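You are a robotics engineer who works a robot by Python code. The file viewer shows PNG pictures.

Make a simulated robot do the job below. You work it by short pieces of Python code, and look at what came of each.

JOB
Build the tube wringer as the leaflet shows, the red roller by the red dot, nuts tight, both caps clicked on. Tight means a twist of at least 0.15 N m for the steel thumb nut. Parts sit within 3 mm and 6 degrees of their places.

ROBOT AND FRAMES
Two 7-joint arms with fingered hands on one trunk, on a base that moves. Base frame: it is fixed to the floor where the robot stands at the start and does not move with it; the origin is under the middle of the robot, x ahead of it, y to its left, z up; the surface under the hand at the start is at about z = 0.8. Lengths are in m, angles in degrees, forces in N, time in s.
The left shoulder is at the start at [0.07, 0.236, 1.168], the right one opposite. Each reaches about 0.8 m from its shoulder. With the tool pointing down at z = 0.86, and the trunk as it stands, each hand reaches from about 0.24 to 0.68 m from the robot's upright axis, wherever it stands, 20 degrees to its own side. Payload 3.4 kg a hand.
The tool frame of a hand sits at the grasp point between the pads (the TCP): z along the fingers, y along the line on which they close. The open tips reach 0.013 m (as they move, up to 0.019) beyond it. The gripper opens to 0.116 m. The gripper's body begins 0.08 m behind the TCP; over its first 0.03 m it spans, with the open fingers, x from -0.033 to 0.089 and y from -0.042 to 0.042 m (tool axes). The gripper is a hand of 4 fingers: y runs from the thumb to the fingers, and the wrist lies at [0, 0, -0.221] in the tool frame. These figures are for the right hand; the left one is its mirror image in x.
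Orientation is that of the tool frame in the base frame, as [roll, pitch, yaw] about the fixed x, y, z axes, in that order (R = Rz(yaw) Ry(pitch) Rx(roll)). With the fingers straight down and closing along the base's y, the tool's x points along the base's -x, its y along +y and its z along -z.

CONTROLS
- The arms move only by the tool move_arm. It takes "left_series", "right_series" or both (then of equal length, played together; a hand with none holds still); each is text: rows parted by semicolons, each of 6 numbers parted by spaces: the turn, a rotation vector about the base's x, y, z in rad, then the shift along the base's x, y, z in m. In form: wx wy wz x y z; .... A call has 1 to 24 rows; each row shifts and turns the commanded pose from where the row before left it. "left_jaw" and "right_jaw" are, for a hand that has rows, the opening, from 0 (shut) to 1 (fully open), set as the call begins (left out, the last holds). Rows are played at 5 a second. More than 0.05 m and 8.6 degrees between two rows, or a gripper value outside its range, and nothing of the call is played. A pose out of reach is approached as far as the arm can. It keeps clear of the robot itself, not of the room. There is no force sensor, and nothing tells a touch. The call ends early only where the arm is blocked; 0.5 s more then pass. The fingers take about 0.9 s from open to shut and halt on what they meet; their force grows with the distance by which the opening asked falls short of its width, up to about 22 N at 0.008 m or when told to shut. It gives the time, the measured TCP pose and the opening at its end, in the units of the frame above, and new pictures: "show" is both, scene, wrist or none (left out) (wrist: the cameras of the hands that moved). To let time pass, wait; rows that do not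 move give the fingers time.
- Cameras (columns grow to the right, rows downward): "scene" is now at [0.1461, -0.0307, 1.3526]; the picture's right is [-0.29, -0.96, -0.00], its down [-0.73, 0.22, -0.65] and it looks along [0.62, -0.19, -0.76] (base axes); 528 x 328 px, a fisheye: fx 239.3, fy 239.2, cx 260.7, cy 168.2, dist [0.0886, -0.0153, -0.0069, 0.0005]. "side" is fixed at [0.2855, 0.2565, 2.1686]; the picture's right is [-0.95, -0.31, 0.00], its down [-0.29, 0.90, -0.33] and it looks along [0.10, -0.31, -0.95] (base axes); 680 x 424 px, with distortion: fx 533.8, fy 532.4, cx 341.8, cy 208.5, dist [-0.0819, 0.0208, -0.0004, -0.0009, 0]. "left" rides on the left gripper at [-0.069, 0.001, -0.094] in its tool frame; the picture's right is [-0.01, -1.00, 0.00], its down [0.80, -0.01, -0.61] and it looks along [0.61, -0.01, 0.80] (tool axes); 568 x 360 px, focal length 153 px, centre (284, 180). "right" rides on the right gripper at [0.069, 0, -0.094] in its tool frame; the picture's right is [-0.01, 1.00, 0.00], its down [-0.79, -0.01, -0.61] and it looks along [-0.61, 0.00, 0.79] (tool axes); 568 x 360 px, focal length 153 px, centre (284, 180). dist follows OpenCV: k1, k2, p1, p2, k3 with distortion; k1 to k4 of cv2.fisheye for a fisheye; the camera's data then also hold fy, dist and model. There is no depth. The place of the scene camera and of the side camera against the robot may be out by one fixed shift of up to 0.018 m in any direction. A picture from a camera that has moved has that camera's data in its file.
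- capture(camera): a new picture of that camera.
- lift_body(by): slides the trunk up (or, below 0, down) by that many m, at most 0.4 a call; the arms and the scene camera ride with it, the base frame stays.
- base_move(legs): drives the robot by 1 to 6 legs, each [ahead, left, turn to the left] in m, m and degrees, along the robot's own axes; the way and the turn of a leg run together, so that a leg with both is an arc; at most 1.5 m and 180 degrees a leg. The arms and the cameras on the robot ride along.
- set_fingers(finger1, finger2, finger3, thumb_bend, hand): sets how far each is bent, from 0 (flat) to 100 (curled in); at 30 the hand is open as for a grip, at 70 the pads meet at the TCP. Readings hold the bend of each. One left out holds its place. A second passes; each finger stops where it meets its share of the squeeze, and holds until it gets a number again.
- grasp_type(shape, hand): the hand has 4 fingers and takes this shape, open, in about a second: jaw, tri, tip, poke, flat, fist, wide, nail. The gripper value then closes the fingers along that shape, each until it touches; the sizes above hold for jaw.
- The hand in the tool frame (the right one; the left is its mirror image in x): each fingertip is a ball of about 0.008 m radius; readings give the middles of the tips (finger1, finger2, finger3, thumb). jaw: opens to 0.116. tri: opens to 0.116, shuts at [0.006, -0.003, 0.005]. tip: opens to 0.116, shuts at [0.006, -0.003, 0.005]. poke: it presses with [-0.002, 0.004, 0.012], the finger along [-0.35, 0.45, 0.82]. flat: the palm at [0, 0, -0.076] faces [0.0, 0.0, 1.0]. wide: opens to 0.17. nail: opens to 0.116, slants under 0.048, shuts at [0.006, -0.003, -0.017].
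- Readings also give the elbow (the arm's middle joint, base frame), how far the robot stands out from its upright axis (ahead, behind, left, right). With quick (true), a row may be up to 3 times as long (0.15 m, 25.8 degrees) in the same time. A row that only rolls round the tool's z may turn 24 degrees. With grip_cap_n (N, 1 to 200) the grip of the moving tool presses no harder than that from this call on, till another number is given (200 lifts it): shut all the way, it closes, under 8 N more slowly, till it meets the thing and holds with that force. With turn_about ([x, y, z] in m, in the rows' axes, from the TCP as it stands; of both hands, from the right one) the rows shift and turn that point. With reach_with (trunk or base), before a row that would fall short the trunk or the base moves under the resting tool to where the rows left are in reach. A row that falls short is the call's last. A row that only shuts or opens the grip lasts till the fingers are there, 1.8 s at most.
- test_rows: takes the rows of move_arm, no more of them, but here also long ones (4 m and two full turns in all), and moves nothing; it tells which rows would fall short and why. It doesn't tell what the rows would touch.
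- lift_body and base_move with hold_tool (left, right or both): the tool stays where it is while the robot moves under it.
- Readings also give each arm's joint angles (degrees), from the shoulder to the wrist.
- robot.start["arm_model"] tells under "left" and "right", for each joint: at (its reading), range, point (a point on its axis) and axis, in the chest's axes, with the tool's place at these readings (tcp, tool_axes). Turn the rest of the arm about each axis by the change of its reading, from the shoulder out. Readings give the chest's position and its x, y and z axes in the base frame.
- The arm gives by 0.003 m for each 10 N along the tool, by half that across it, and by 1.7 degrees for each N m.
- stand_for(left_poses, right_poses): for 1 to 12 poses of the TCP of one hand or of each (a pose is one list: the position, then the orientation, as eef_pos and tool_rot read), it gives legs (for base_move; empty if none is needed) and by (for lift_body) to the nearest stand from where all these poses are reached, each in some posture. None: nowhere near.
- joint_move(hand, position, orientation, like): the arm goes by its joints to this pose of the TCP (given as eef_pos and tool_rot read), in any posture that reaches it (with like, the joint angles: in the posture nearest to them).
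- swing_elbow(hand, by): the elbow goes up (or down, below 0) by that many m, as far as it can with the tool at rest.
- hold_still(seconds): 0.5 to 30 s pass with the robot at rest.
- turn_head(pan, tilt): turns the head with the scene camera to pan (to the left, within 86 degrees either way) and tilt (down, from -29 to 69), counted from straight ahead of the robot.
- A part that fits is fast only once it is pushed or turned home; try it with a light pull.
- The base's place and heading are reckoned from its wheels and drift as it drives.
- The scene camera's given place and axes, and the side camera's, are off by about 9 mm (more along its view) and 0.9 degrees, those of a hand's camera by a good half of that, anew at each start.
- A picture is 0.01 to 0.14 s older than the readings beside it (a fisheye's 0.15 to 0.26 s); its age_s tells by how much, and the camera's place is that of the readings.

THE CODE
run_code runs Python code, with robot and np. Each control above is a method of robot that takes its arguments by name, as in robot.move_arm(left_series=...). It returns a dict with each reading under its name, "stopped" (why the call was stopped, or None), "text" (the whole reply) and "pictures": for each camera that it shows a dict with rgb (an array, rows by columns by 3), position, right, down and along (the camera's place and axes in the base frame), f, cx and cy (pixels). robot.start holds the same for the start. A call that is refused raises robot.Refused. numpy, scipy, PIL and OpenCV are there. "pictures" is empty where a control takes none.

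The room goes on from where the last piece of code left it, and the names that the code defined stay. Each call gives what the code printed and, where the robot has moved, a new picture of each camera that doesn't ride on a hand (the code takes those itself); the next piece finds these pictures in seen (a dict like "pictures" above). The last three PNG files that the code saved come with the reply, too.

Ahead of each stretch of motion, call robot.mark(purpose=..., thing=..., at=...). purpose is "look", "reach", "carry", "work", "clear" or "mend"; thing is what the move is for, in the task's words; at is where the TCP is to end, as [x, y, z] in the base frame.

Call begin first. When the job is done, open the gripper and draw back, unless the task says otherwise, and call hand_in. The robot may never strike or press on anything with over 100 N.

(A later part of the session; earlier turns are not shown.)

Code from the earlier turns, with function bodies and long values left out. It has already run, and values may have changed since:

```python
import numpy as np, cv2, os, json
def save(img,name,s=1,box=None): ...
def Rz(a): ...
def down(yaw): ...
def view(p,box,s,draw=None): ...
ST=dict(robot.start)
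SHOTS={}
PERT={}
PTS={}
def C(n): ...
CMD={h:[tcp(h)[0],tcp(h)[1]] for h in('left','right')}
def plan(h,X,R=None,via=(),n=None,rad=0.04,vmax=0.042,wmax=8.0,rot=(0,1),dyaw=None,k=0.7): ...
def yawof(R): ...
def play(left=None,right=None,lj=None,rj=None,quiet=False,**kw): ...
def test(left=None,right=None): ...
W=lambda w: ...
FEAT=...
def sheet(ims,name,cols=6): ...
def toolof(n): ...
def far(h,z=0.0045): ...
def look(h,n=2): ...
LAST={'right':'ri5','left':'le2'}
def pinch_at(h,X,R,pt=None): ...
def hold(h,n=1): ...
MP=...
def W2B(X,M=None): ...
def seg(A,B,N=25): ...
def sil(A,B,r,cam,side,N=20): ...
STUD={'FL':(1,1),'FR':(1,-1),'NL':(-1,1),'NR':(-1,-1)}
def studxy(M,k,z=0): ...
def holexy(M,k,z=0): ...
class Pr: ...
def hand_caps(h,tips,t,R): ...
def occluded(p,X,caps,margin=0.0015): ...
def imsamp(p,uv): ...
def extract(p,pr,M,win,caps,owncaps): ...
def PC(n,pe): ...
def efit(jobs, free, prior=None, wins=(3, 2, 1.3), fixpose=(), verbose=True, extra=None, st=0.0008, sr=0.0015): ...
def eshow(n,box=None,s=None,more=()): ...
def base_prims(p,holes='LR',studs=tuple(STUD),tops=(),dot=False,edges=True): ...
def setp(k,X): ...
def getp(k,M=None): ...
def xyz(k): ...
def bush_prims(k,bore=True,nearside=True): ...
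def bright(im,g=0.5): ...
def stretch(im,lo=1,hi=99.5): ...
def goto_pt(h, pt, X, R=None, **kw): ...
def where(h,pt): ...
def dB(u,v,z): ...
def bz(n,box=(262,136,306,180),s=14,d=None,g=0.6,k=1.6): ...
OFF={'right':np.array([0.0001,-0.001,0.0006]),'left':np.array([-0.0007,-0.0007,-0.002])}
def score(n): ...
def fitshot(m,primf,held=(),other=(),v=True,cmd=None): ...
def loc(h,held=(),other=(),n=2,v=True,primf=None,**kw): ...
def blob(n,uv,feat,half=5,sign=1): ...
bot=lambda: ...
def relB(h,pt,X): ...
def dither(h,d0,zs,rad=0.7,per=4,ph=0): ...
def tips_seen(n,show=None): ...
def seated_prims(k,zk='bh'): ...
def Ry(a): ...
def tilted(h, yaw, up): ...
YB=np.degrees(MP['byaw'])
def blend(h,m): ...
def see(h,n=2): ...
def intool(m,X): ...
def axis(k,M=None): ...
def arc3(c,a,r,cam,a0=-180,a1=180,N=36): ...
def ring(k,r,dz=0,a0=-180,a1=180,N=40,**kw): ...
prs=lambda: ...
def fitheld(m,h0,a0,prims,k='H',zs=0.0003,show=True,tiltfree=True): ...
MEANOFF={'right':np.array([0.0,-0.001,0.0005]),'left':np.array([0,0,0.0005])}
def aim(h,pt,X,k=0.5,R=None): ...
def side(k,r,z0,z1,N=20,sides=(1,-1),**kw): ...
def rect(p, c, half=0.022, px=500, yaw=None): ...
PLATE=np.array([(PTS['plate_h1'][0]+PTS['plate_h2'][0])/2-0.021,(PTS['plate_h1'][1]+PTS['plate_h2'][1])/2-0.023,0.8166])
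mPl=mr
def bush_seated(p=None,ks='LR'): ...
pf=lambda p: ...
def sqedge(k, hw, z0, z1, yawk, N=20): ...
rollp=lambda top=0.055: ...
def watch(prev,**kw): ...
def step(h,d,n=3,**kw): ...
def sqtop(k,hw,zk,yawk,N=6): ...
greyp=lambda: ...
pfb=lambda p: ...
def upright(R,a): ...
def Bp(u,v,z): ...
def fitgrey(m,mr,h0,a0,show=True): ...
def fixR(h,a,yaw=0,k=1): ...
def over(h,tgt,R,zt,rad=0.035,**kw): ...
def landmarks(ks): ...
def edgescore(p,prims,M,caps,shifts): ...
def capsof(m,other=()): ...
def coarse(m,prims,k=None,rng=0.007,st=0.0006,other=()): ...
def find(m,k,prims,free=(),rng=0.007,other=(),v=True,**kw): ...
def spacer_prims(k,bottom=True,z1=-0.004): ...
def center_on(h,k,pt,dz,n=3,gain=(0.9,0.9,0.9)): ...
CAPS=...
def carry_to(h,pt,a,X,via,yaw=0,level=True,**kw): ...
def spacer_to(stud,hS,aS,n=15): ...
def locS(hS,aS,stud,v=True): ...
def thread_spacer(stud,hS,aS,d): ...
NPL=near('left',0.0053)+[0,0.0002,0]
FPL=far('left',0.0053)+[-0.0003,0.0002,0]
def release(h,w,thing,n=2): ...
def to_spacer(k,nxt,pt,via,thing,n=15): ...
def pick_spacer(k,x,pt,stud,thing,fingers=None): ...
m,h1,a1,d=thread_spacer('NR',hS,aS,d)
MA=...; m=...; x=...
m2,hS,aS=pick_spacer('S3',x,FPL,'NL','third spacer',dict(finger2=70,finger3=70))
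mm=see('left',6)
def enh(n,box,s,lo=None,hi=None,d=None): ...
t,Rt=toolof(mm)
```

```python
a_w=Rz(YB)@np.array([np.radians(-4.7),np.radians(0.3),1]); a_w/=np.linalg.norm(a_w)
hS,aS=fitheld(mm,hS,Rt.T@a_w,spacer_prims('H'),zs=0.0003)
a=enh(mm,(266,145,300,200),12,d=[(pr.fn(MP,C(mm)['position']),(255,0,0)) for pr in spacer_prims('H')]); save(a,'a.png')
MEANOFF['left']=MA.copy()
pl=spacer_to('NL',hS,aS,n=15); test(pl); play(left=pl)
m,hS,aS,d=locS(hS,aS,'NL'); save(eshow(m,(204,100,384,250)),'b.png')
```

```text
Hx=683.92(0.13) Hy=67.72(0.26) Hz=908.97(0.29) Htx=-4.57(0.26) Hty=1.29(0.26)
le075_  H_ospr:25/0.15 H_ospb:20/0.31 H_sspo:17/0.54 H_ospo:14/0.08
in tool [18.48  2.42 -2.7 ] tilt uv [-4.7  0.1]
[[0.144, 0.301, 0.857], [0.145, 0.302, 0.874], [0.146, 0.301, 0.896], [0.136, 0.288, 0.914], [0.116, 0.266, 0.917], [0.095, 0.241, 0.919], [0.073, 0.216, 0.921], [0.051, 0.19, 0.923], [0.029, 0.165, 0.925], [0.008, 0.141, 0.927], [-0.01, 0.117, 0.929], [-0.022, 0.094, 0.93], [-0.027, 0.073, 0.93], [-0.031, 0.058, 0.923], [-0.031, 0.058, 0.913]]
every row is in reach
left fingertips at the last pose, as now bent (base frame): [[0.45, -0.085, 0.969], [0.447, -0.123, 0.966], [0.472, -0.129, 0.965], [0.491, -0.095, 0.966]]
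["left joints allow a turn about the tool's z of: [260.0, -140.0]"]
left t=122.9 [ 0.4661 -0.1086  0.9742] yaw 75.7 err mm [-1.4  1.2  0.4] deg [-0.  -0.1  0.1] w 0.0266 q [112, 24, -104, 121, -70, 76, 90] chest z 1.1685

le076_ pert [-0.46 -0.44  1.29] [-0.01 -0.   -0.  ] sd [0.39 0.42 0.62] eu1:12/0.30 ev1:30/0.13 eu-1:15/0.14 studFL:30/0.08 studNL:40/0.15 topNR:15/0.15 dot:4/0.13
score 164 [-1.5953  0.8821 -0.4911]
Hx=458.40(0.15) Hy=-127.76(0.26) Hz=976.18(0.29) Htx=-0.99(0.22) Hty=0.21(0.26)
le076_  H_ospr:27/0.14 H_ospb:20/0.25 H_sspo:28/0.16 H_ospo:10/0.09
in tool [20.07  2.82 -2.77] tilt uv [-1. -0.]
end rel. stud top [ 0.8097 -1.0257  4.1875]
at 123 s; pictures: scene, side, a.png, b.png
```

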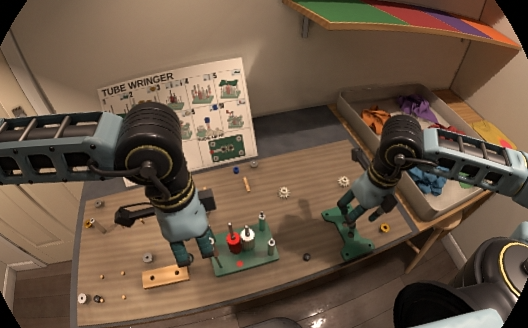

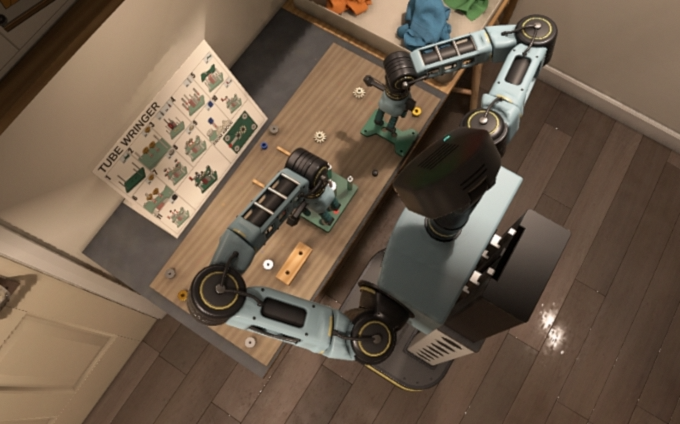

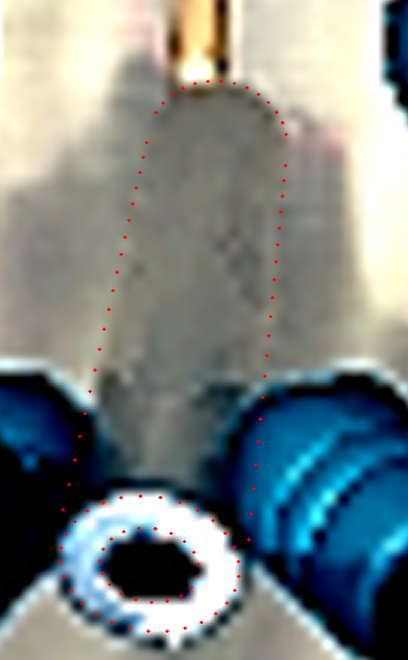

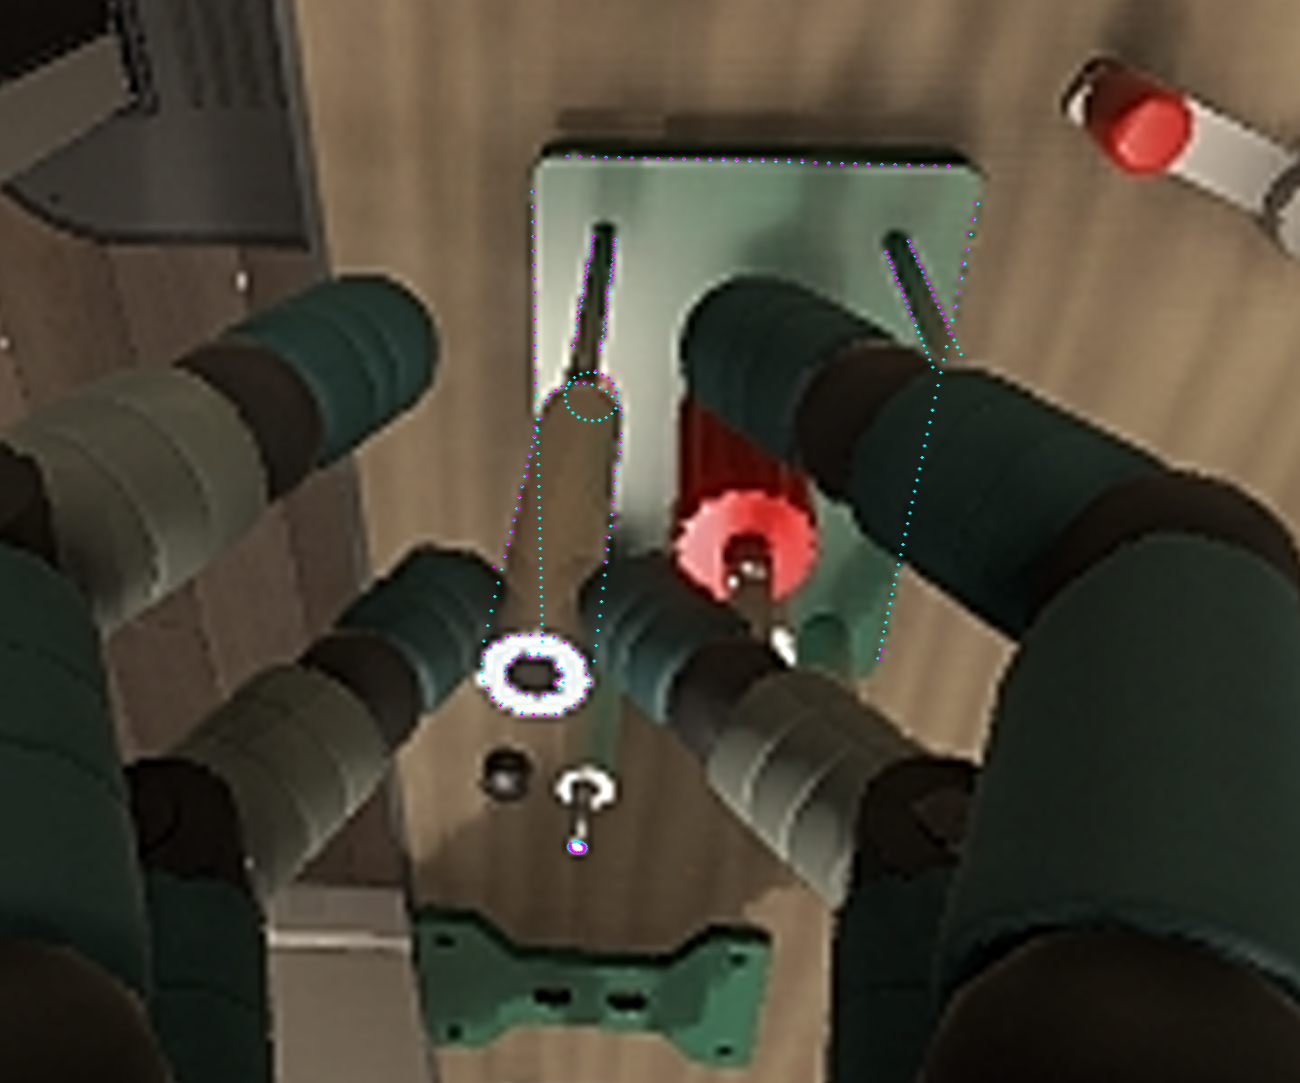

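```python
print(ST['left_fingertips'],ST['left_bend'])
print(tips_seen(mm).round(1)); print(tips_seen(m).round(1))
sheet([view(SHOTS[n],(254,165,314,210),11) for n in (mm,m)],'a.png',2)
```

```text
[[-0.0192, 0.0205, 0.0054], [0.0195, 0.0139, 0.0075], [0.0197, -0.0106, 0.0067], [-0.0199, -0.0212, 0.0043]] [61.0, 65.0, 69.0, 61.0]
[[-19.4  19.7   5.2]
 [ 16.6  13.9   6.8]
 [ 17.9  -9.5   5.9]
 [-19.2 -20.6   5. ]]
[[-19.4  19.8   5.1]
 [ 16.8  13.7   6.6]
 [ 18.3  -8.9   5.5]
 [-19.2 -20.7   5. ]]
at 123 s; pictures: a.png
```

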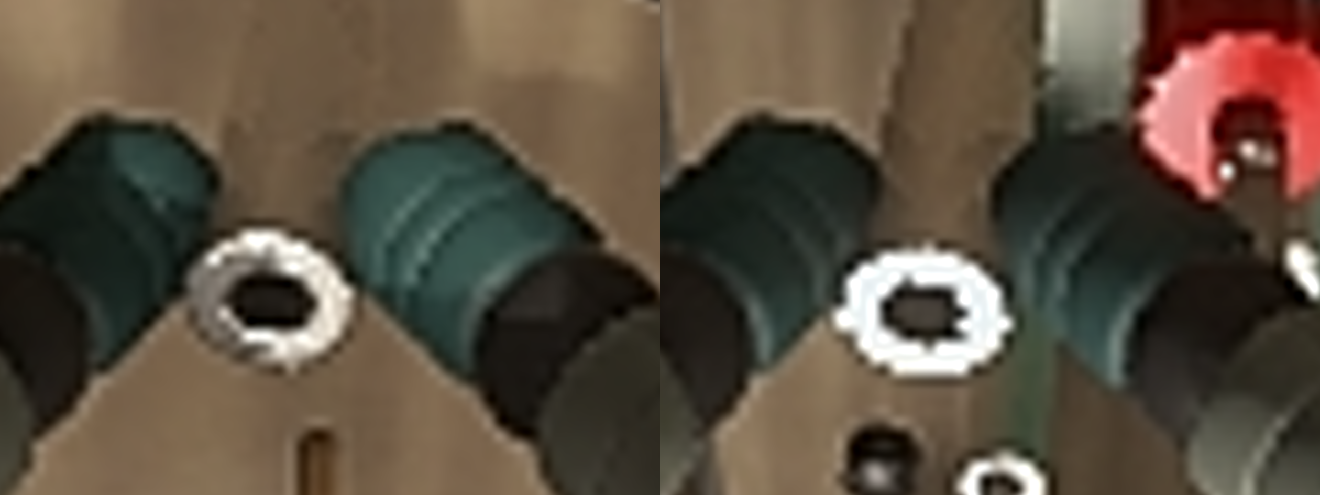

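```python
m,h1,a1,d=thread_spacer('NL',hS,aS,d)
save(eshow(m,(184,80,404,250),5),'a.png')
```

```text
["left joints allow a turn about the tool's z of: [260.0, -140.0]"]
score 150 [-1.5549  0.3598 -1.3271]
in tool [20.07  2.9  -2.85] tilt uv [-1.  -0.6]
end rel. stud top [ 0.0854  0.3216 -9.7386]
top [-1.0229 -0.3834 54.248 ]
["left joints allow a turn about the tool's z of: [260.0, -80.0]"]
score 82 [-0.3944  1.0327 -0.2858]
in tool [20.78  3.02 -2.84] tilt uv [-0.3 -0.2]
end rel. stud top [  0.9222   0.3665 -81.6532]
height of end above base 2.001046671533473
at 126 s; pictures: scene, side, a.png
```

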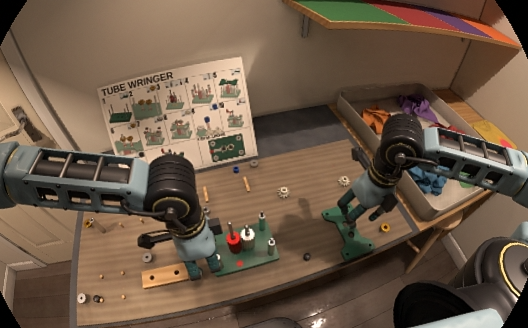

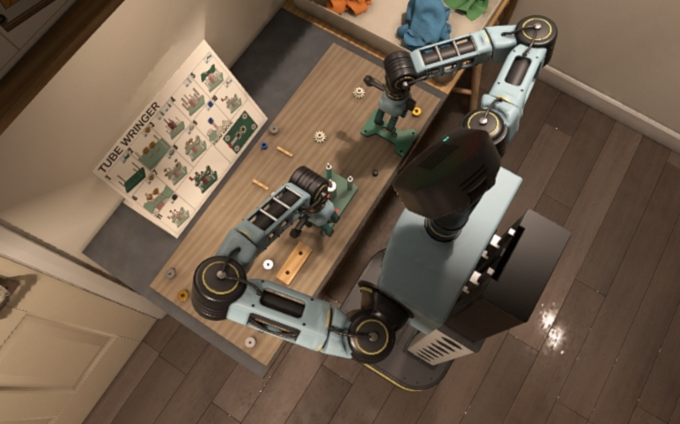

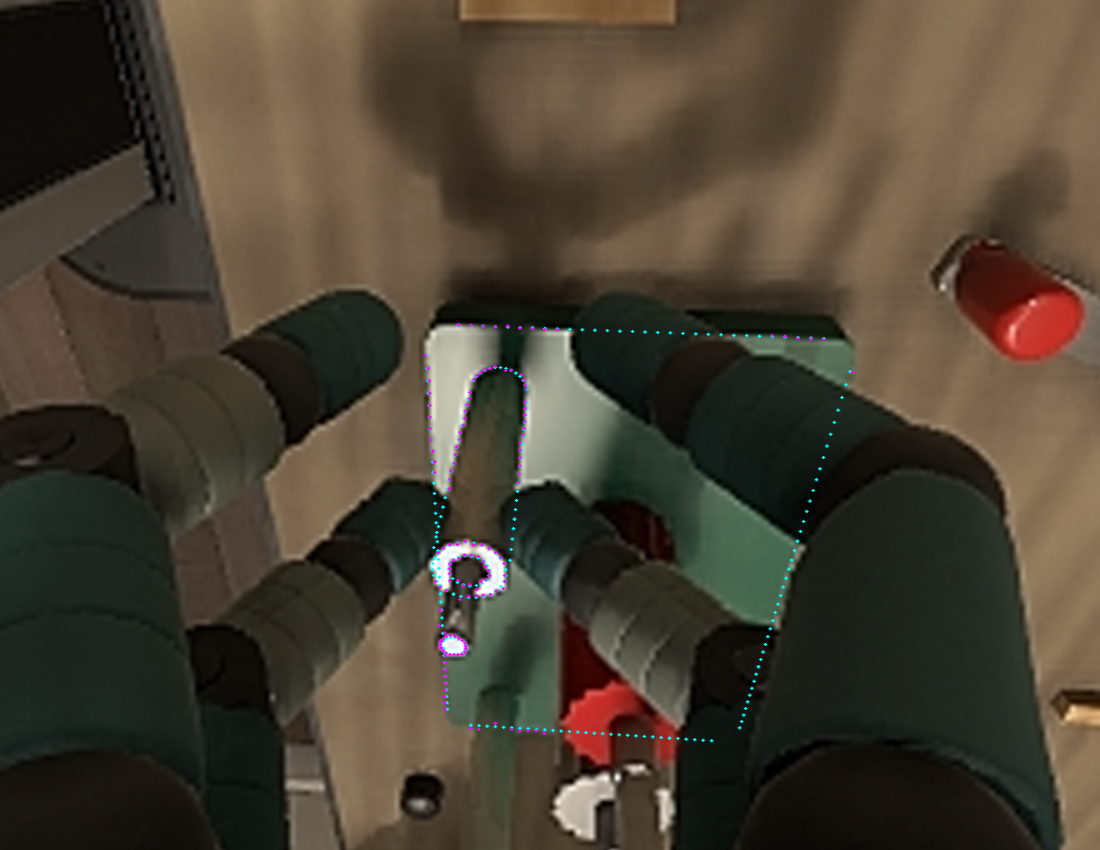

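```python
release('left',0.026,'third spacer')
p0=CMD['left'][0]; MEANOFF['left']=np.array([-0.0003,0.001,-0.0003]); FPL=far('left',0.0058)+[-0.0008,0.0015,0]
m,x=to_spacer('S4',None,FPL,[np.r_[p0[:2],0.945]],'fourth spacer',n=16)
mS4=m
save(SHOTS[m]['rgb'],'l.png',2.5)
m2,hS,aS=pick_spacer('S4',x,FPL,'FL','fourth spacer',dict(finger2=70,finger3=70))
save(np.hstack([enh(m2,(266,145,300,200),14),enh(m2,(266,145,300,200),14,d=[(pr.fn(MP,C(m2)['position']),(255,0,0)) for pr in spacer_prims('H')])]),'a.png')
```

```text
["left joints allow a turn about the tool's z of: [260.0, -80.0]"]
["left joints allow a turn about the tool's z of: [200.0, -140.0]"]
S4 coarse [-1.6  0.2] in tool [17.26  4.14 15.85]
shift [ -2.    1.3 -17. ]
["left joints allow a turn about the tool's z of: [200.0, -140.0]"]
S4 coarse [0.8 0.8] in tool [18.16  1.47 -2.01]
["left joints allow a turn about the tool's z of: [200.0, -140.0]"]
[[-0.0187, 0.0213, 0.0042], [0.0182, 0.0131, 0.0077], [0.0191, -0.0126, 0.0075], [-0.0199, -0.0212, 0.0043]] [61.0, 66.0, 66.0, 61.0]
Hx=702.35(0.13) Hy=124.41(0.32) Hz=909.22(0.37) Htx=1.54(0.33) Hty=0.00(0.25)
le081_  H_ospr:29/0.10 H_ospb:20/0.16 H_sspo:22/0.40 H_ospo:14/0.08
in tool [17.58 -0.55 -1.91] tilt uv [1.5 0.4]
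in tool [17.65 -0.55 -1.83] tilt uv [1.5 0.4]
at 135 s; pictures: scene, side, l.png, a.png
```

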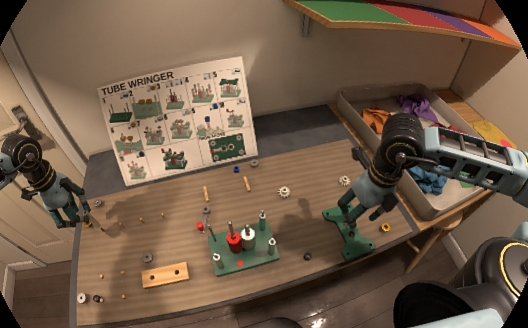

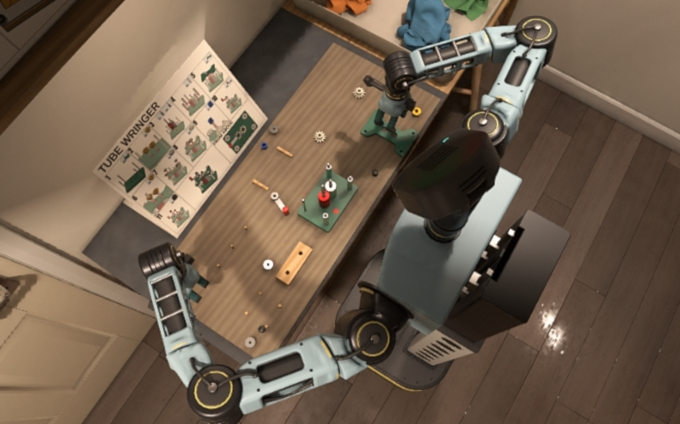

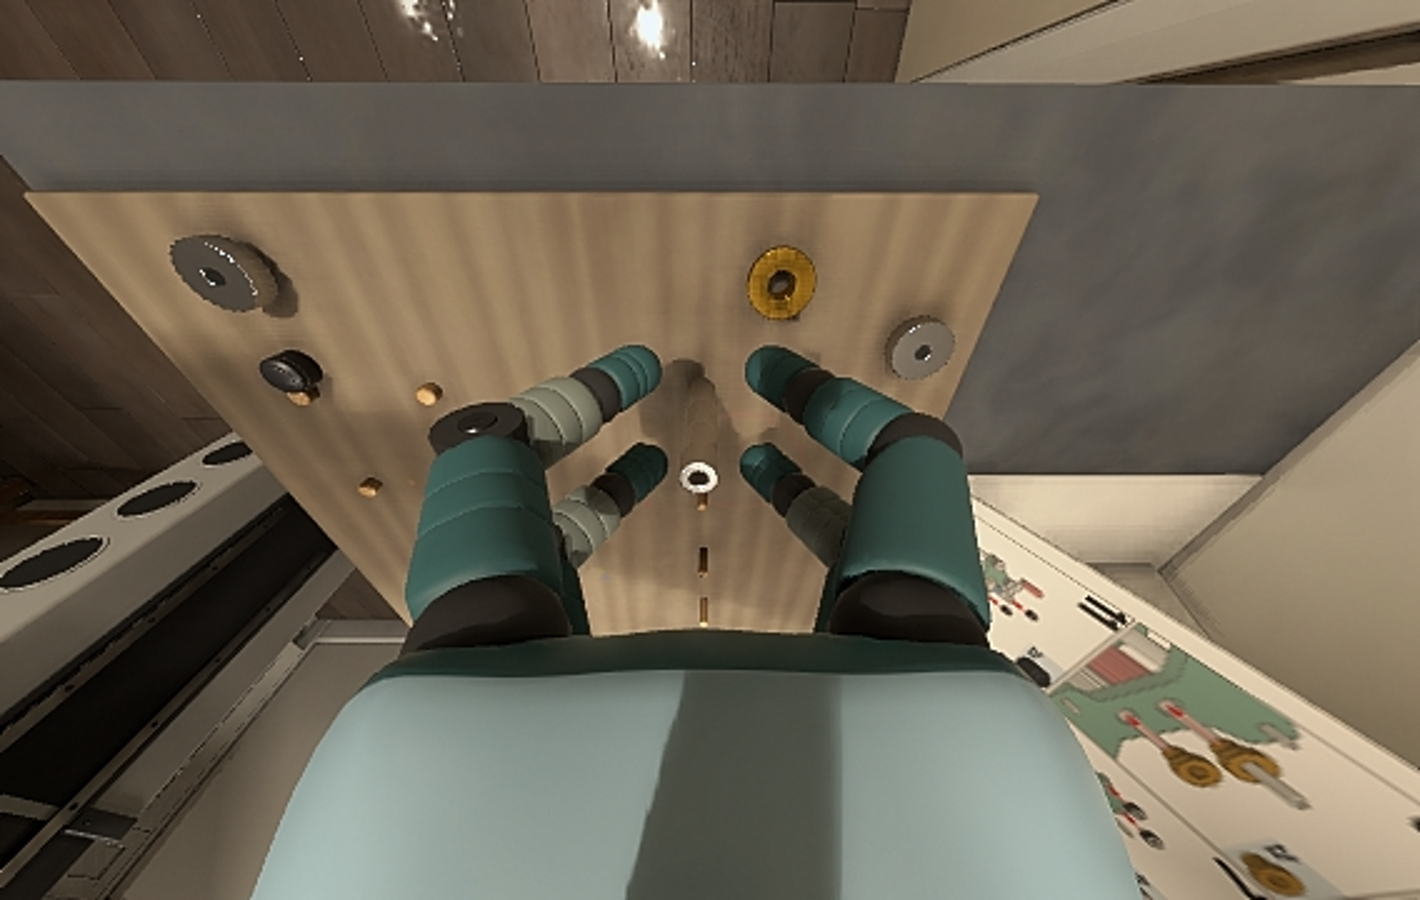

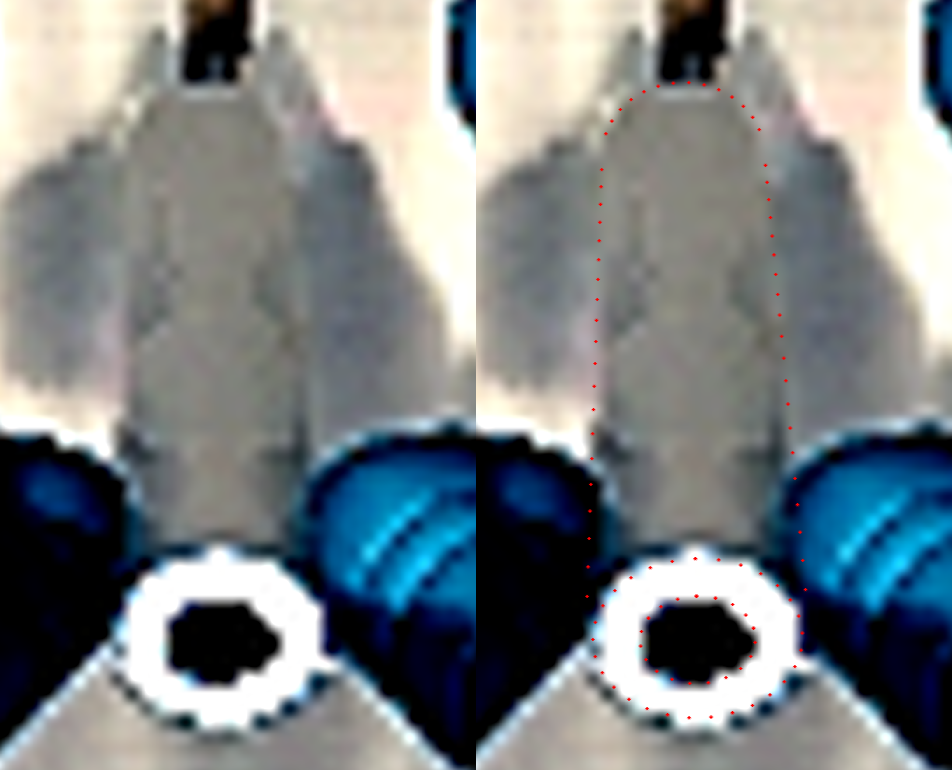

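```python
MEANOFF['left']=np.array([-0.0014,0.0006,-0.0002])
pl=spacer_to('FL',hS,aS,n=15); play(left=pl)
m,hS,aS,d=locS(hS,aS,'FL'); save(eshow(m,(194,100,374,250),6),'b.png')
```

```text
[[0.14, 0.361, 0.857], [0.139, 0.361, 0.874], [0.139, 0.359, 0.897], [0.132, 0.341, 0.916], [0.122, 0.312, 0.918], [0.111, 0.281, 0.92], [0.1, 0.248, 0.922], [0.089, 0.214, 0.924], [0.077, 0.181, 0.926], [0.067, 0.15, 0.928], [0.056, 0.12, 0.929], [0.047, 0.094, 0.931], [0.04, 0.072, 0.932], [0.035, 0.058, 0.925], [0.035, 0.058, 0.913]]
["left joints allow a turn about the tool's z of: [250.0, -130.0]"]
left t=139.7 [ 0.5267 -0.1254  0.974 ] yaw 75.8 err mm [-1.4  1.2 -1.5] deg [ 0.1 -0.2  0.2] w 0.0265 q [114, 22, -108, 112, -73, 75, 84] chest z 1.1677

le082_ pert [-1.01  0.49  0.19] [ 0.01  0.01 -0.01] sd [0.4  0.46 0.7 ] eu1:20/0.09 ev1:30/0.14 eu-1:14/0.30 studFL:40/0.09 topFR:16/0.15
score 128 [-1.1784  0.5375 -0.5819]
Hx=522.99(0.12) Hy=-143.69(0.26) Hz=976.66(0.29) Htx=-0.40(0.20) Hty=-0.07(0.24)
le082_  H_ospr:28/0.12 H_ospb:20/0.14 H_sspo:28/0.19 H_ospo:14/0.13
in tool [18.07 -0.6  -1.91] tilt uv [-0.4 -0.2]
end rel. stud top [ 0.7183 -0.2413  4.6504]
at 140 s; pictures: scene, side, b.png
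```

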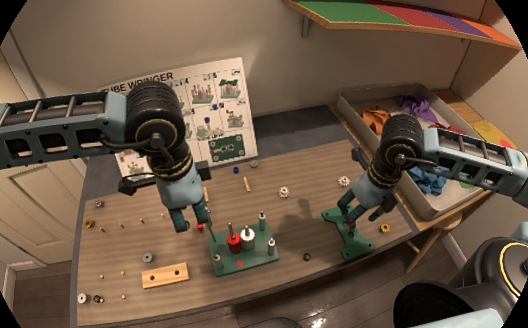

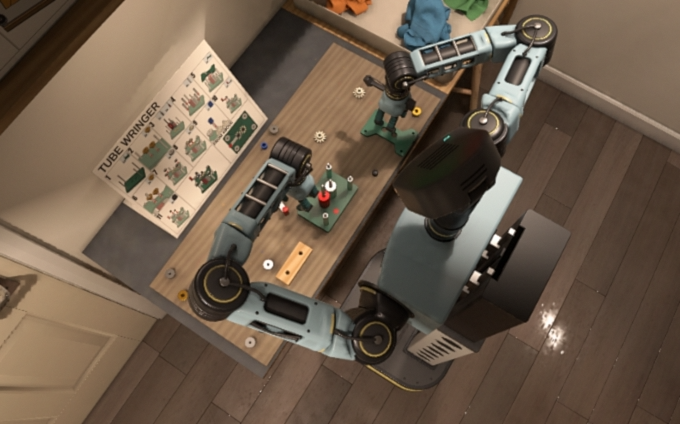

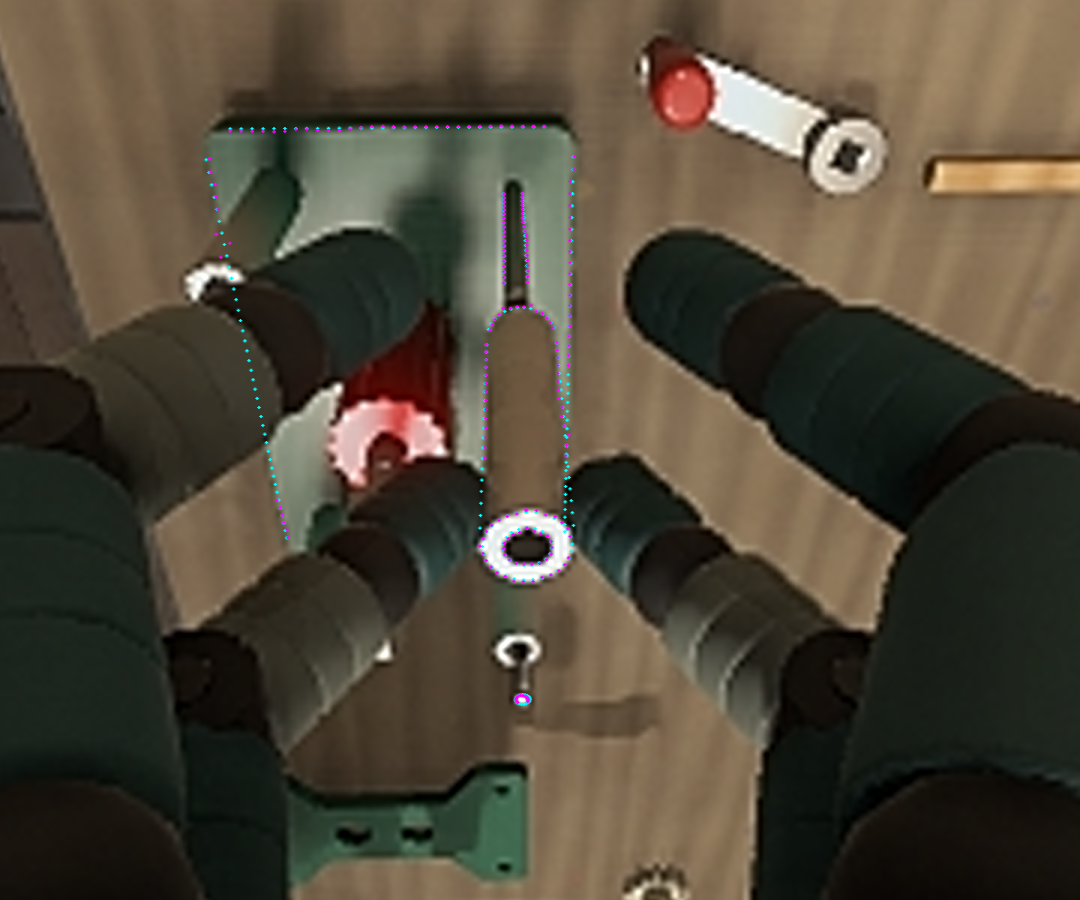

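```python
m,h1,a1,d=thread_spacer('FL',hS,aS,d)
if d[2]+MP['sz']*1000<3: release('left',0.026,'fourth spacer')
mr=look('right',3); PERT[mr]=PERT[mPl].copy()
efit({mr:(base_prims(C(mr),holes='',dot=True,studs=()),(),CAPS+[(studxy(MP,k,0.004),studxy(MP,k,0.08),0.007,0.007) for k in STUD])},[],st=0.002)
MP.update(Pyaw=np.radians(YB),Ptx=0,Pty=0,phr=0.00838,pcr=0.0036,pw=0.022,pa=0.045,pb=0.0705,pt=0.008,psa=0.033,psb=0.058)
setp('P',PLATE)
def P2W(M,X):  # plate frame: x along its length, y across, z up; origin at the middle of its top face
    a=axis('P',M); e1=np.array([np.cos(M['Pyaw']),np.sin(M['Pyaw']),0]); e1-=a*(e1@a); e1/=np.linalg.norm(e1)
    return np.asarray(X,float)@np.array([e1,np.cross(a,e1),a])+getp('P',M)
def plate_prims(big=(1,-1),corners=((1,1),(1,-1),(-1,1),(-1,-1)),edges=True):
    o=[]
    for s in big: o.append(Pr('ph%d'%s,lambda M,c,s=s:arc3(P2W(M,[s*0.0155,0,0]),axis('P',M),M['phr'],c),'Y',own=True))
    for s,t in corners: o.append(Pr('pc%d%d'%(s,t),lambda M,c,s=s,t=t:arc3(P2W(M,[s*M['psb'],t*M['psa'],0]),axis('P',M),M['pcr'],c,N=20),'Y',own=True))
    if edges:
        for t in(1,-1):
            o.append(Pr('pw',lambda M,c,t=t:P2W(M,seg([-0.026,t*M['pw'],0],[0.026,t*M['pw'],0])),own=True,sig=0.6))
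            for s in(1,-1): o.append(Pr('pa',lambda M,c,t=t,s=s:P2W(M,seg([s*0.05,t*M['pa'],0],[s*0.066,t*M['pa'],0],8)),own=True,sig=0.6))
            o.append(Pr('pb',lambda M,c,t=t:P2W(M,seg([t*M['pb'],-0.04,0],[t*M['pb'],0.04,0])),own=True,sig=0.6))
    return o
print(coarse(mr,plate_prims(edges=False),'P',0.006))
efit({mr:(plate_prims(edges=False),)},xyz('P')+['Pyaw','pcr','psa','psb'],prior=dict(Pyaw=0.05,Pz=0.001),fixpose=[mr],wins=(2,1.3))
efit({mr:(plate_prims(),)},['pw','pa','pb'],fixpose=[mr],wins=(4,2,1.3))
save(eshow(mr,(220,55,350,195),8),'a.png'); print(intool(mr,getp('P')))
```

```text
["left joints allow a turn about the tool's z of: [250.0, -90.0]"]
score 145 [-0.962   1.2941 -2.0358]
in tool [18.03 -0.62 -1.97] tilt uv [-0.2 -0.1]
end rel. stud top [ -0.1018   0.7171 -10.4156]
top [-0.3005  0.6373 53.5841]
["left joints allow a turn about the tool's z of: [260.0, -110.0]"]
score 93 [-2.1996  1.2866 -0.0979]
in tool [17.37 -1.25 -1.95] tilt uv [-0.4  0.2]
end rel. stud top [ -0.2484   0.3605 -80.6812]
height of end above base 2.972972985650273
["left joints allow a turn about the tool's z of: [260.0, -110.0]"]

ri085_ pert [0.64 0.6  1.1 ] [-0.02 -0.01  0.02] sd [0.44 0.44 0.53] eu1:13/0.04 eu-1:22/0.08 ev-1:30/0.06 dot:23/0.40
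[0.0006 0.0006 0.    ]
Px=377.97(0.29) Py=-436.95(0.12) Pz=816.72(0.71) Pyaw=-14.43(0.09) pcr=3.66(0.06) psa=32.98(0.15) psb=57.95(0.25)
ri085_  ph1:36/0.18 ph-1:28/0.18 pc11:20/0.14 pc1-1:20/0.03 pc-11:20/0.36 pc-1-1:20/0.54
pw=21.89(0.13) pa=43.84(0.16) pb=69.51(0.10)
ri085_  ph1:36/0.18 ph-1:29/0.18 pc11:20/0.14 pc1-1:20/0.03 pc-11:20/0.36 pc-1-1:20/0.54 pw:50/0.10 pa:30/0.12 pb:50/0.12
[0.0017 0.0002 0.0844]
at 144 s; pictures: scene, side, a.png
```

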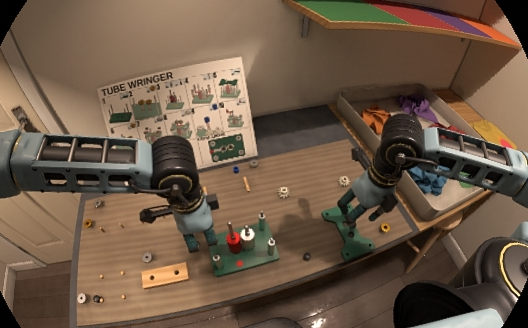

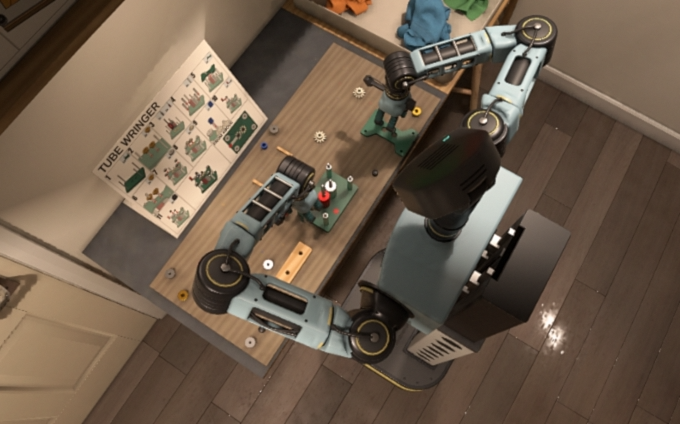

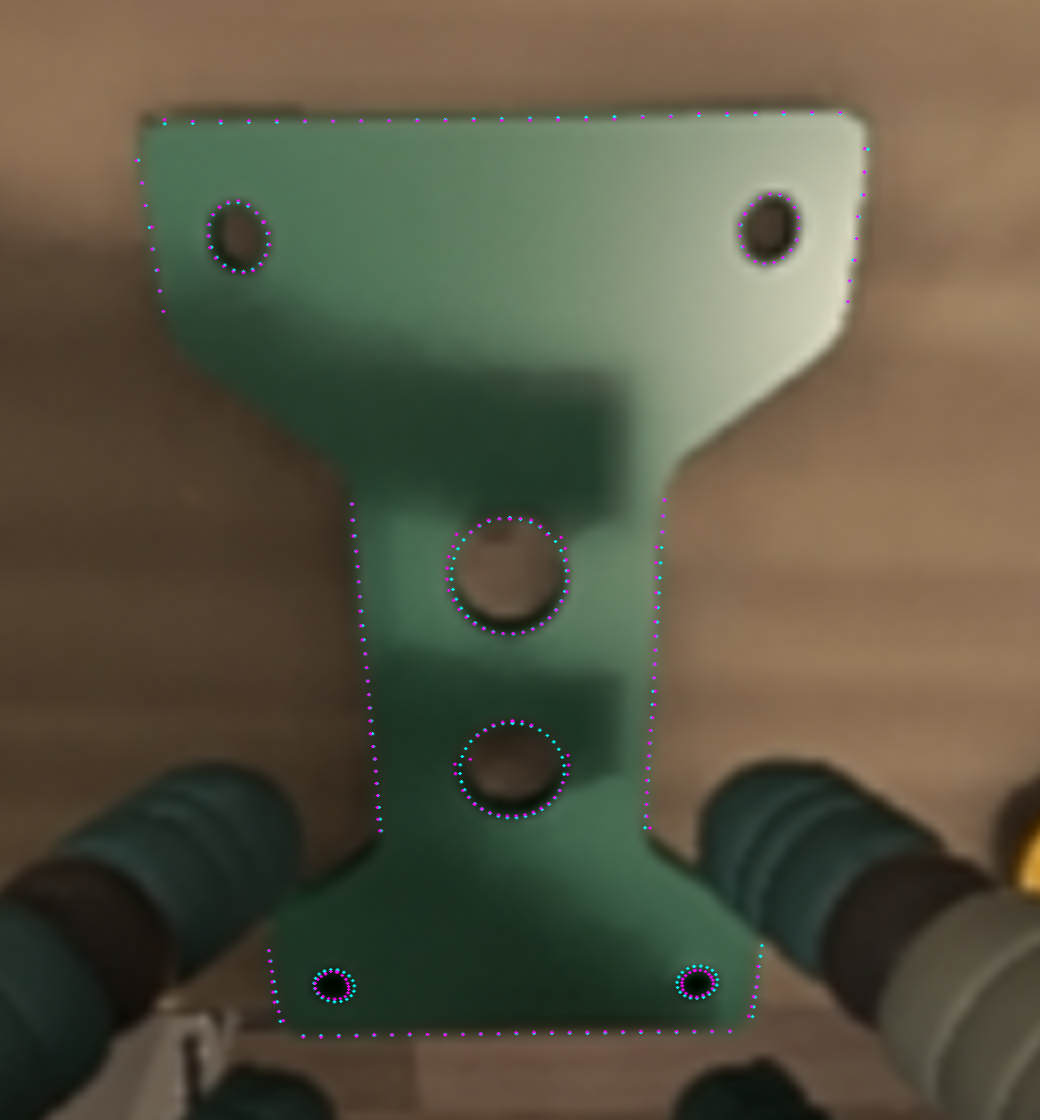

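```python
MP.update(fr=0.0128,fb=0.005)
def ringb(k): return [ring(k,'fr',feat='Y'),ring(k,'fb',feat='Y',sig=0.5)]
def cring(k): return [ring(k,'fr'),ring(k,'fb',sig=0.5)]
setp('D',np.r_[PTS['bushD'][:2],0.8205]); find(mS4,'D',cring('D'))
setp('NB',np.r_[PTS['nutB'][:2],0.822]); setp('NC',np.r_[PTS['nutC'][:2],0.822]); MP['nb']=0.003
def nutp(k,sides=False): return [ring(k,'nr'),ring(k,'nb',N=16,feat='Y',sig=0.5)]
find(mS4,'NB',nutp('NB')); find(mS4,'NC',nutp('NC'))
print(W2B(getp('D')),W2B(getp('NB')),W2B(getp('NC')))
Rl=down(YB+45); tl=pinch_at('left',getp('D')+[0,0,0.025],Rl,NPL); p0=CMD['left'][0]
pl=plan('left',tl,Rl,via=[np.r_[p0[:2],0.945],tl+[-0.01,-0.02,0.06]],rad=0.035,rot=(0.25,0.9),n=17)
t,Rt=toolof(mr); Rr_=Rz(np.degrees(MP['Pyaw'])+180-yawof(Rt))@CMD['right'][1]
LAST['right']=mr; OFF['right']=t-CMD['right'][0]; print(OFF['right'])
tr=goto_pt('right',np.zeros(3),np.r_[getp('P')[:2],0.8226],Rr_)
pr=hold('right',7)+plan('right',tr,Rr_,n=10,k=1)
test(pl,pr)
robot.mark(purpose='reach',thing='top plate (right hand); third brass bushing (left hand)',at=tr.tolist())
play(pl,pr,lj=W(0.036),rj=W(0.058))
ml=see('left'); mr=see('right')
find(ml,'D',cring('D'))
P0_=getp('P').copy()
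print(fitshot(mr,lambda p:plate_prims()),OFF['right'],intool(mr,getp('P'))*1000,yawof(toolof(mr)[1])-np.degrees(MP['Pyaw']),ST['right_fingertips'])
save(eshow(mr,(170,0,400,260),4.5),'a.png'); save(view(SHOTS[ml],(184,40,384,230),5),'b.png')
```

```text
Dx=744.63(0.08) Dy=166.34(0.08)
le080_  D_ofr:40/0.15 D_ofb:39/0.33
D coarse [2.  3.2] in tool [-33.   -30.43  50.67]
NBx=797.91(0.09) NBy=125.58(0.11)
le080_  NB_onr:40/0.22 NB_onb:16/0.24
NB coarse [1.4 3.2] in tool [ -6.74 -92.15  48.97]
NCx=541.33(0.12) NCy=221.34(0.08)
le080_  NC_onr:38/0.39 NC_onb:16/0.21
NC coarse [2.6 2.6] in tool [-35.82 180.16  49.86]
[ 0.1708  0.4129 -0.0039] [ 0.2326  0.3867 -0.0024] [-0.0398  0.4156 -0.0024]
[-0.0008  0.0013 -0.0005]
every row is in reach
left fingertips at the last pose, as now bent (base frame): [[0.732, 0.185, 0.845], [0.7, 0.165, 0.843], [0.721, 0.13, 0.843], [0.753, 0.149, 0.845]]
right fingertips at the last pose, as now bent (base frame): [[0.391, -0.468, 0.817], [0.354, -0.459, 0.817], [0.367, -0.408, 0.817], [0.404, -0.418, 0.817]]
["left joints allow a turn about the tool's z of: [150.0, -190.0]", "right joints allow a turn about the tool's z of: [210.0, -130.0]"]
left t=148.8 [0.7281 0.1578 0.8502] yaw 30.8 err mm [-0.3  1.3 -0.6] deg [ 0.1 -0.2  0.2] w 0.0362 q [101, 56, -122, 87, -83, 67, -18] chest z 1.1682
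right t=148.8 [ 0.38   -0.4363  0.8235] yaw 165.6 err mm [1.3 2.  0.4] deg [-0.2  0.1  0. ] w 0.0573 q [66, 89, -93, 134, -110, 71, -41] chest z 1.1682
Dx=744.95(0.09) Dy=165.62(0.08)
le086_  D_ofr:39/0.21 D_ofb:40/0.32
D coarse [ 0.2 -0.4] in tool [-18.57  -1.23  29.54]

ri087_ pert [-0.09 -0.54  0.9 ] [ 0.02 -0.01  0.06] sd [0.11 0.16 0.12] ph1:33/0.14 ph-1:36/0.12 pc11:20/0.18 pc1-1:20/0.18 pc-11:20/0.50 pc-1-1:20/0.28 pw:49/0.14 pa:20/0.17 pb:49/0.11
392.7579230326283 [-0.0004  0.0017  0.0002] [-0.2736  0.4658  6.5818] 180.14536263879793 [[0.0188, 0.0365, 0.0047], [-0.0197, 0.0368, 0.005], [-0.0185, -0.0363, 0.0053], [0.0184, -0.0368, 0.0049]]
at 149 s; pictures: scene, side, a.png, b.png
```

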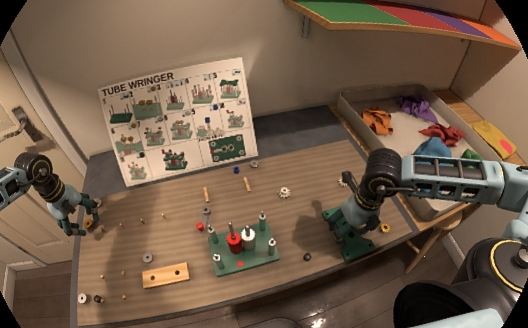

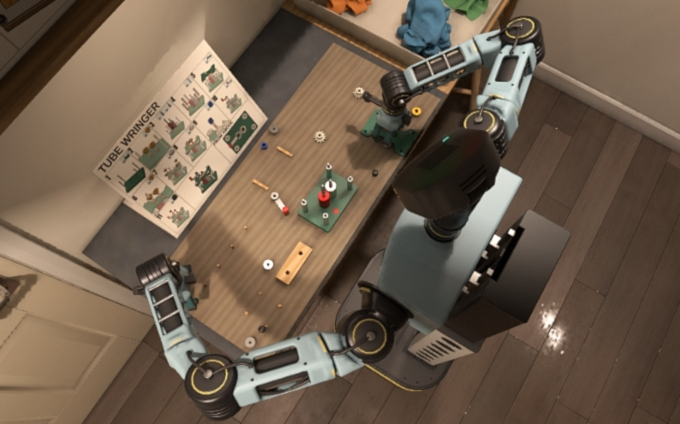

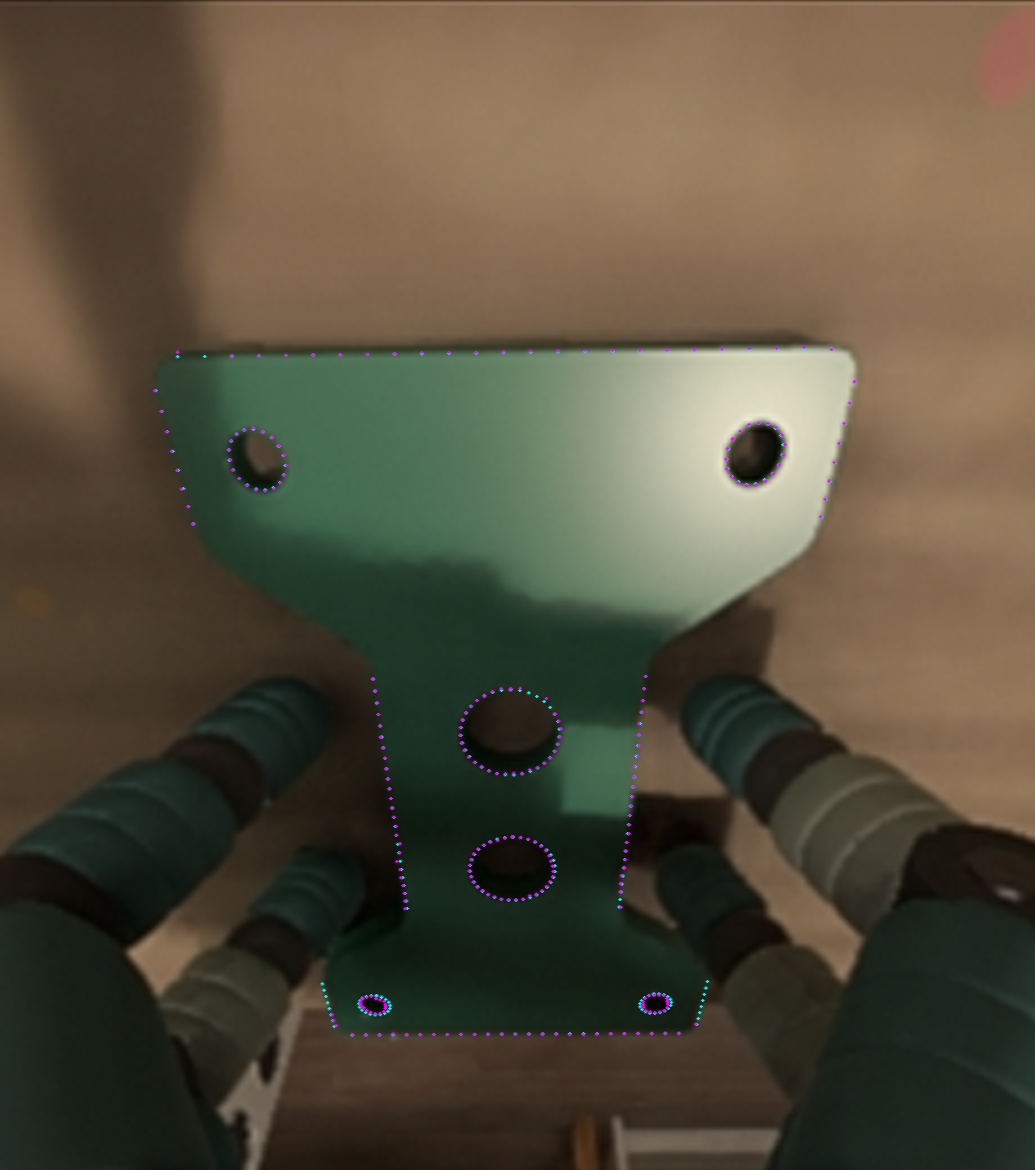

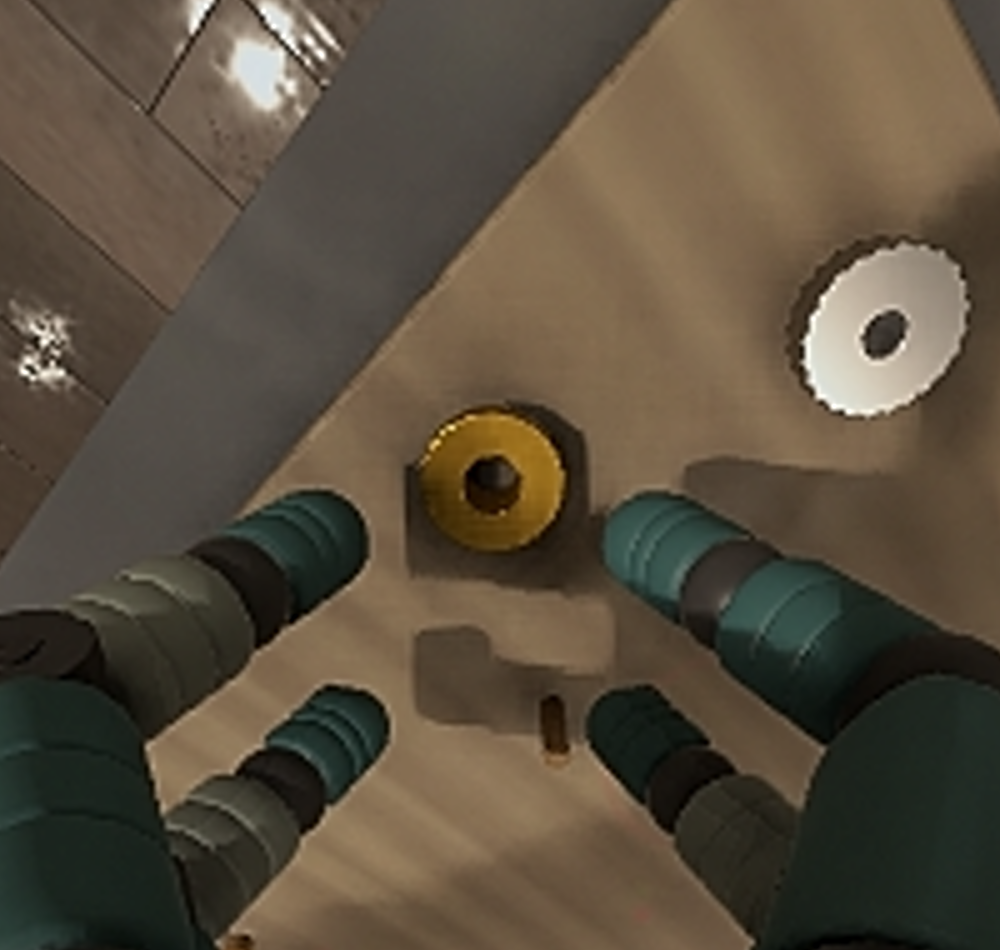

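```python
c,R=CMD['right']
tl=goto_pt('left',NPL,getp('D')-[0,0,0.0008])
play(left=plan('left',tl,n=6),right=[(c+[0,0,-0.0012],R)]*6,rj=W(0.034))
m1=see('right'); print(ST['right_fingertips'])
def fitplate(m,h0,R0,v=True,zs=0.002,prims=None):
    t,R=toolof(m); setp('P',t+R@h0); Rw=R@R0; a=Rw[:,2]; MP.update(Ptx=a[0]/a[2],Pty=a[1]/a[2],Pyaw=np.arctan2(Rw[1,0],Rw[0,0]))
    efit({m:(prims or plate_prims(),)},xyz('P')+['Pyaw','Ptx','Pty'],prior=dict(Pyaw=0.05,Ptx=0.05,Pty=0.05,Pz=zs),fixpose=[m],wins=(3,2,1.3),verbose=v)
    o=getp('P'); Rw=(P2W(MP,np.eye(3))-o).T
    print('plate in tool',intool(m,o)*1000,'tilt uv',np.degrees(axis('P')@Rz(YB))[:2].round(2),'yaw-YB',np.degrees(MP['Pyaw'])-YB)
    return intool(m,o),R.T@Rw
t,Rt=toolof(mr); hP=intool(mr,getp('P')); RP=Rt.T@Rz(np.degrees(MP['Pyaw']))
hP,RP=fitplate(m1,hP,RP)
robot.mark(purpose='carry',thing='top plate',at=Bp(0,0,0.903).tolist())
play(right=plan('right',CMD['right'][0]+[0,0,0.03],n=5))
m2=see('right'); print(ST['right_fingertips']); hP,RP=fitplate(m2,hP,RP)
save(eshow(m2,(170,0,400,260),4.5),'a.png')
```

```text
["left joints allow a turn about the tool's z of: [150.0, -190.0]", "right joints allow a turn about the tool's z of: [210.0, -130.0]"]
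left t=150.5 [0.7259 0.158  0.8239] yaw 30.8 err mm [-2.9  2.9 -1.9] deg [ 0.1 -0.1  0.2] w 0.0362 q [98, 55, -123, 86, -83, 64, -18] chest z 1.1682
right t=150.5 [ 0.3797 -0.4365  0.8239] yaw 165.6 err mm [1.  1.8 2. ] deg [-0.2  0.   0. ] w 0.0394 q [66, 89, -93, 134, -110, 71, -41] chest z 1.1682
[[0.0182, 0.0268, 0.0039], [-0.0188, 0.0266, 0.0048], [-0.0189, -0.0261, 0.0039], [0.019, -0.0259, 0.0029]]
Px=378.75(0.04) Py=-437.19(0.05) Pz=815.86(0.09) Pyaw=-14.52(0.07) Ptx=0.03(0.11) Pty=-0.04(0.24)
ri088_  ph1:36/0.09 ph-1:36/0.15 pc11:20/0.14 pc1-1:20/0.20 pc-11:13/0.33 pc-1-1:10/0.35 pw:20/0.16 pa:16/0.09 pb:48/0.14
plate in tool [-0.0891  0.0858  6.9026] tilt uv [ 0.04 -0.03] yaw-YB -0.11859025984581706
["right joints allow a turn about the tool's z of: [210.0, -130.0]"]
right t=152.3 [ 0.377  -0.437   0.8506] yaw 165.6 err mm [-1.7  1.3 -1.3] deg [-0.3  0.2  0. ] w 0.0333 q [68, 91, -90, 137, -106, 75, -42] chest z 1.1682
[[0.0191, 0.0242, 0.0038], [-0.018, 0.0252, 0.0051], [-0.0192, -0.025, 0.0049], [0.0181, -0.0253, 0.0052]]
Px=378.33(0.09) Py=-436.78(0.24) Pz=842.97(0.34) Pyaw=-15.08(0.18) Ptx=2.74(0.46) Pty=-0.75(1.14)
ri089_  ph1:9/1.02 pc11:9/0.76 pc1-1:10/0.52 pc-11:2/0.13 pc-1-1:3/0.03 pw:9/0.36 pb:29/0.04
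plate in tool [ 0.171  -1.0545  8.1515] tilt uv [ 2.84 -0.04] yaw-YB -0.6787906021992782
at 152 s; pictures: scene, side, a.png
```

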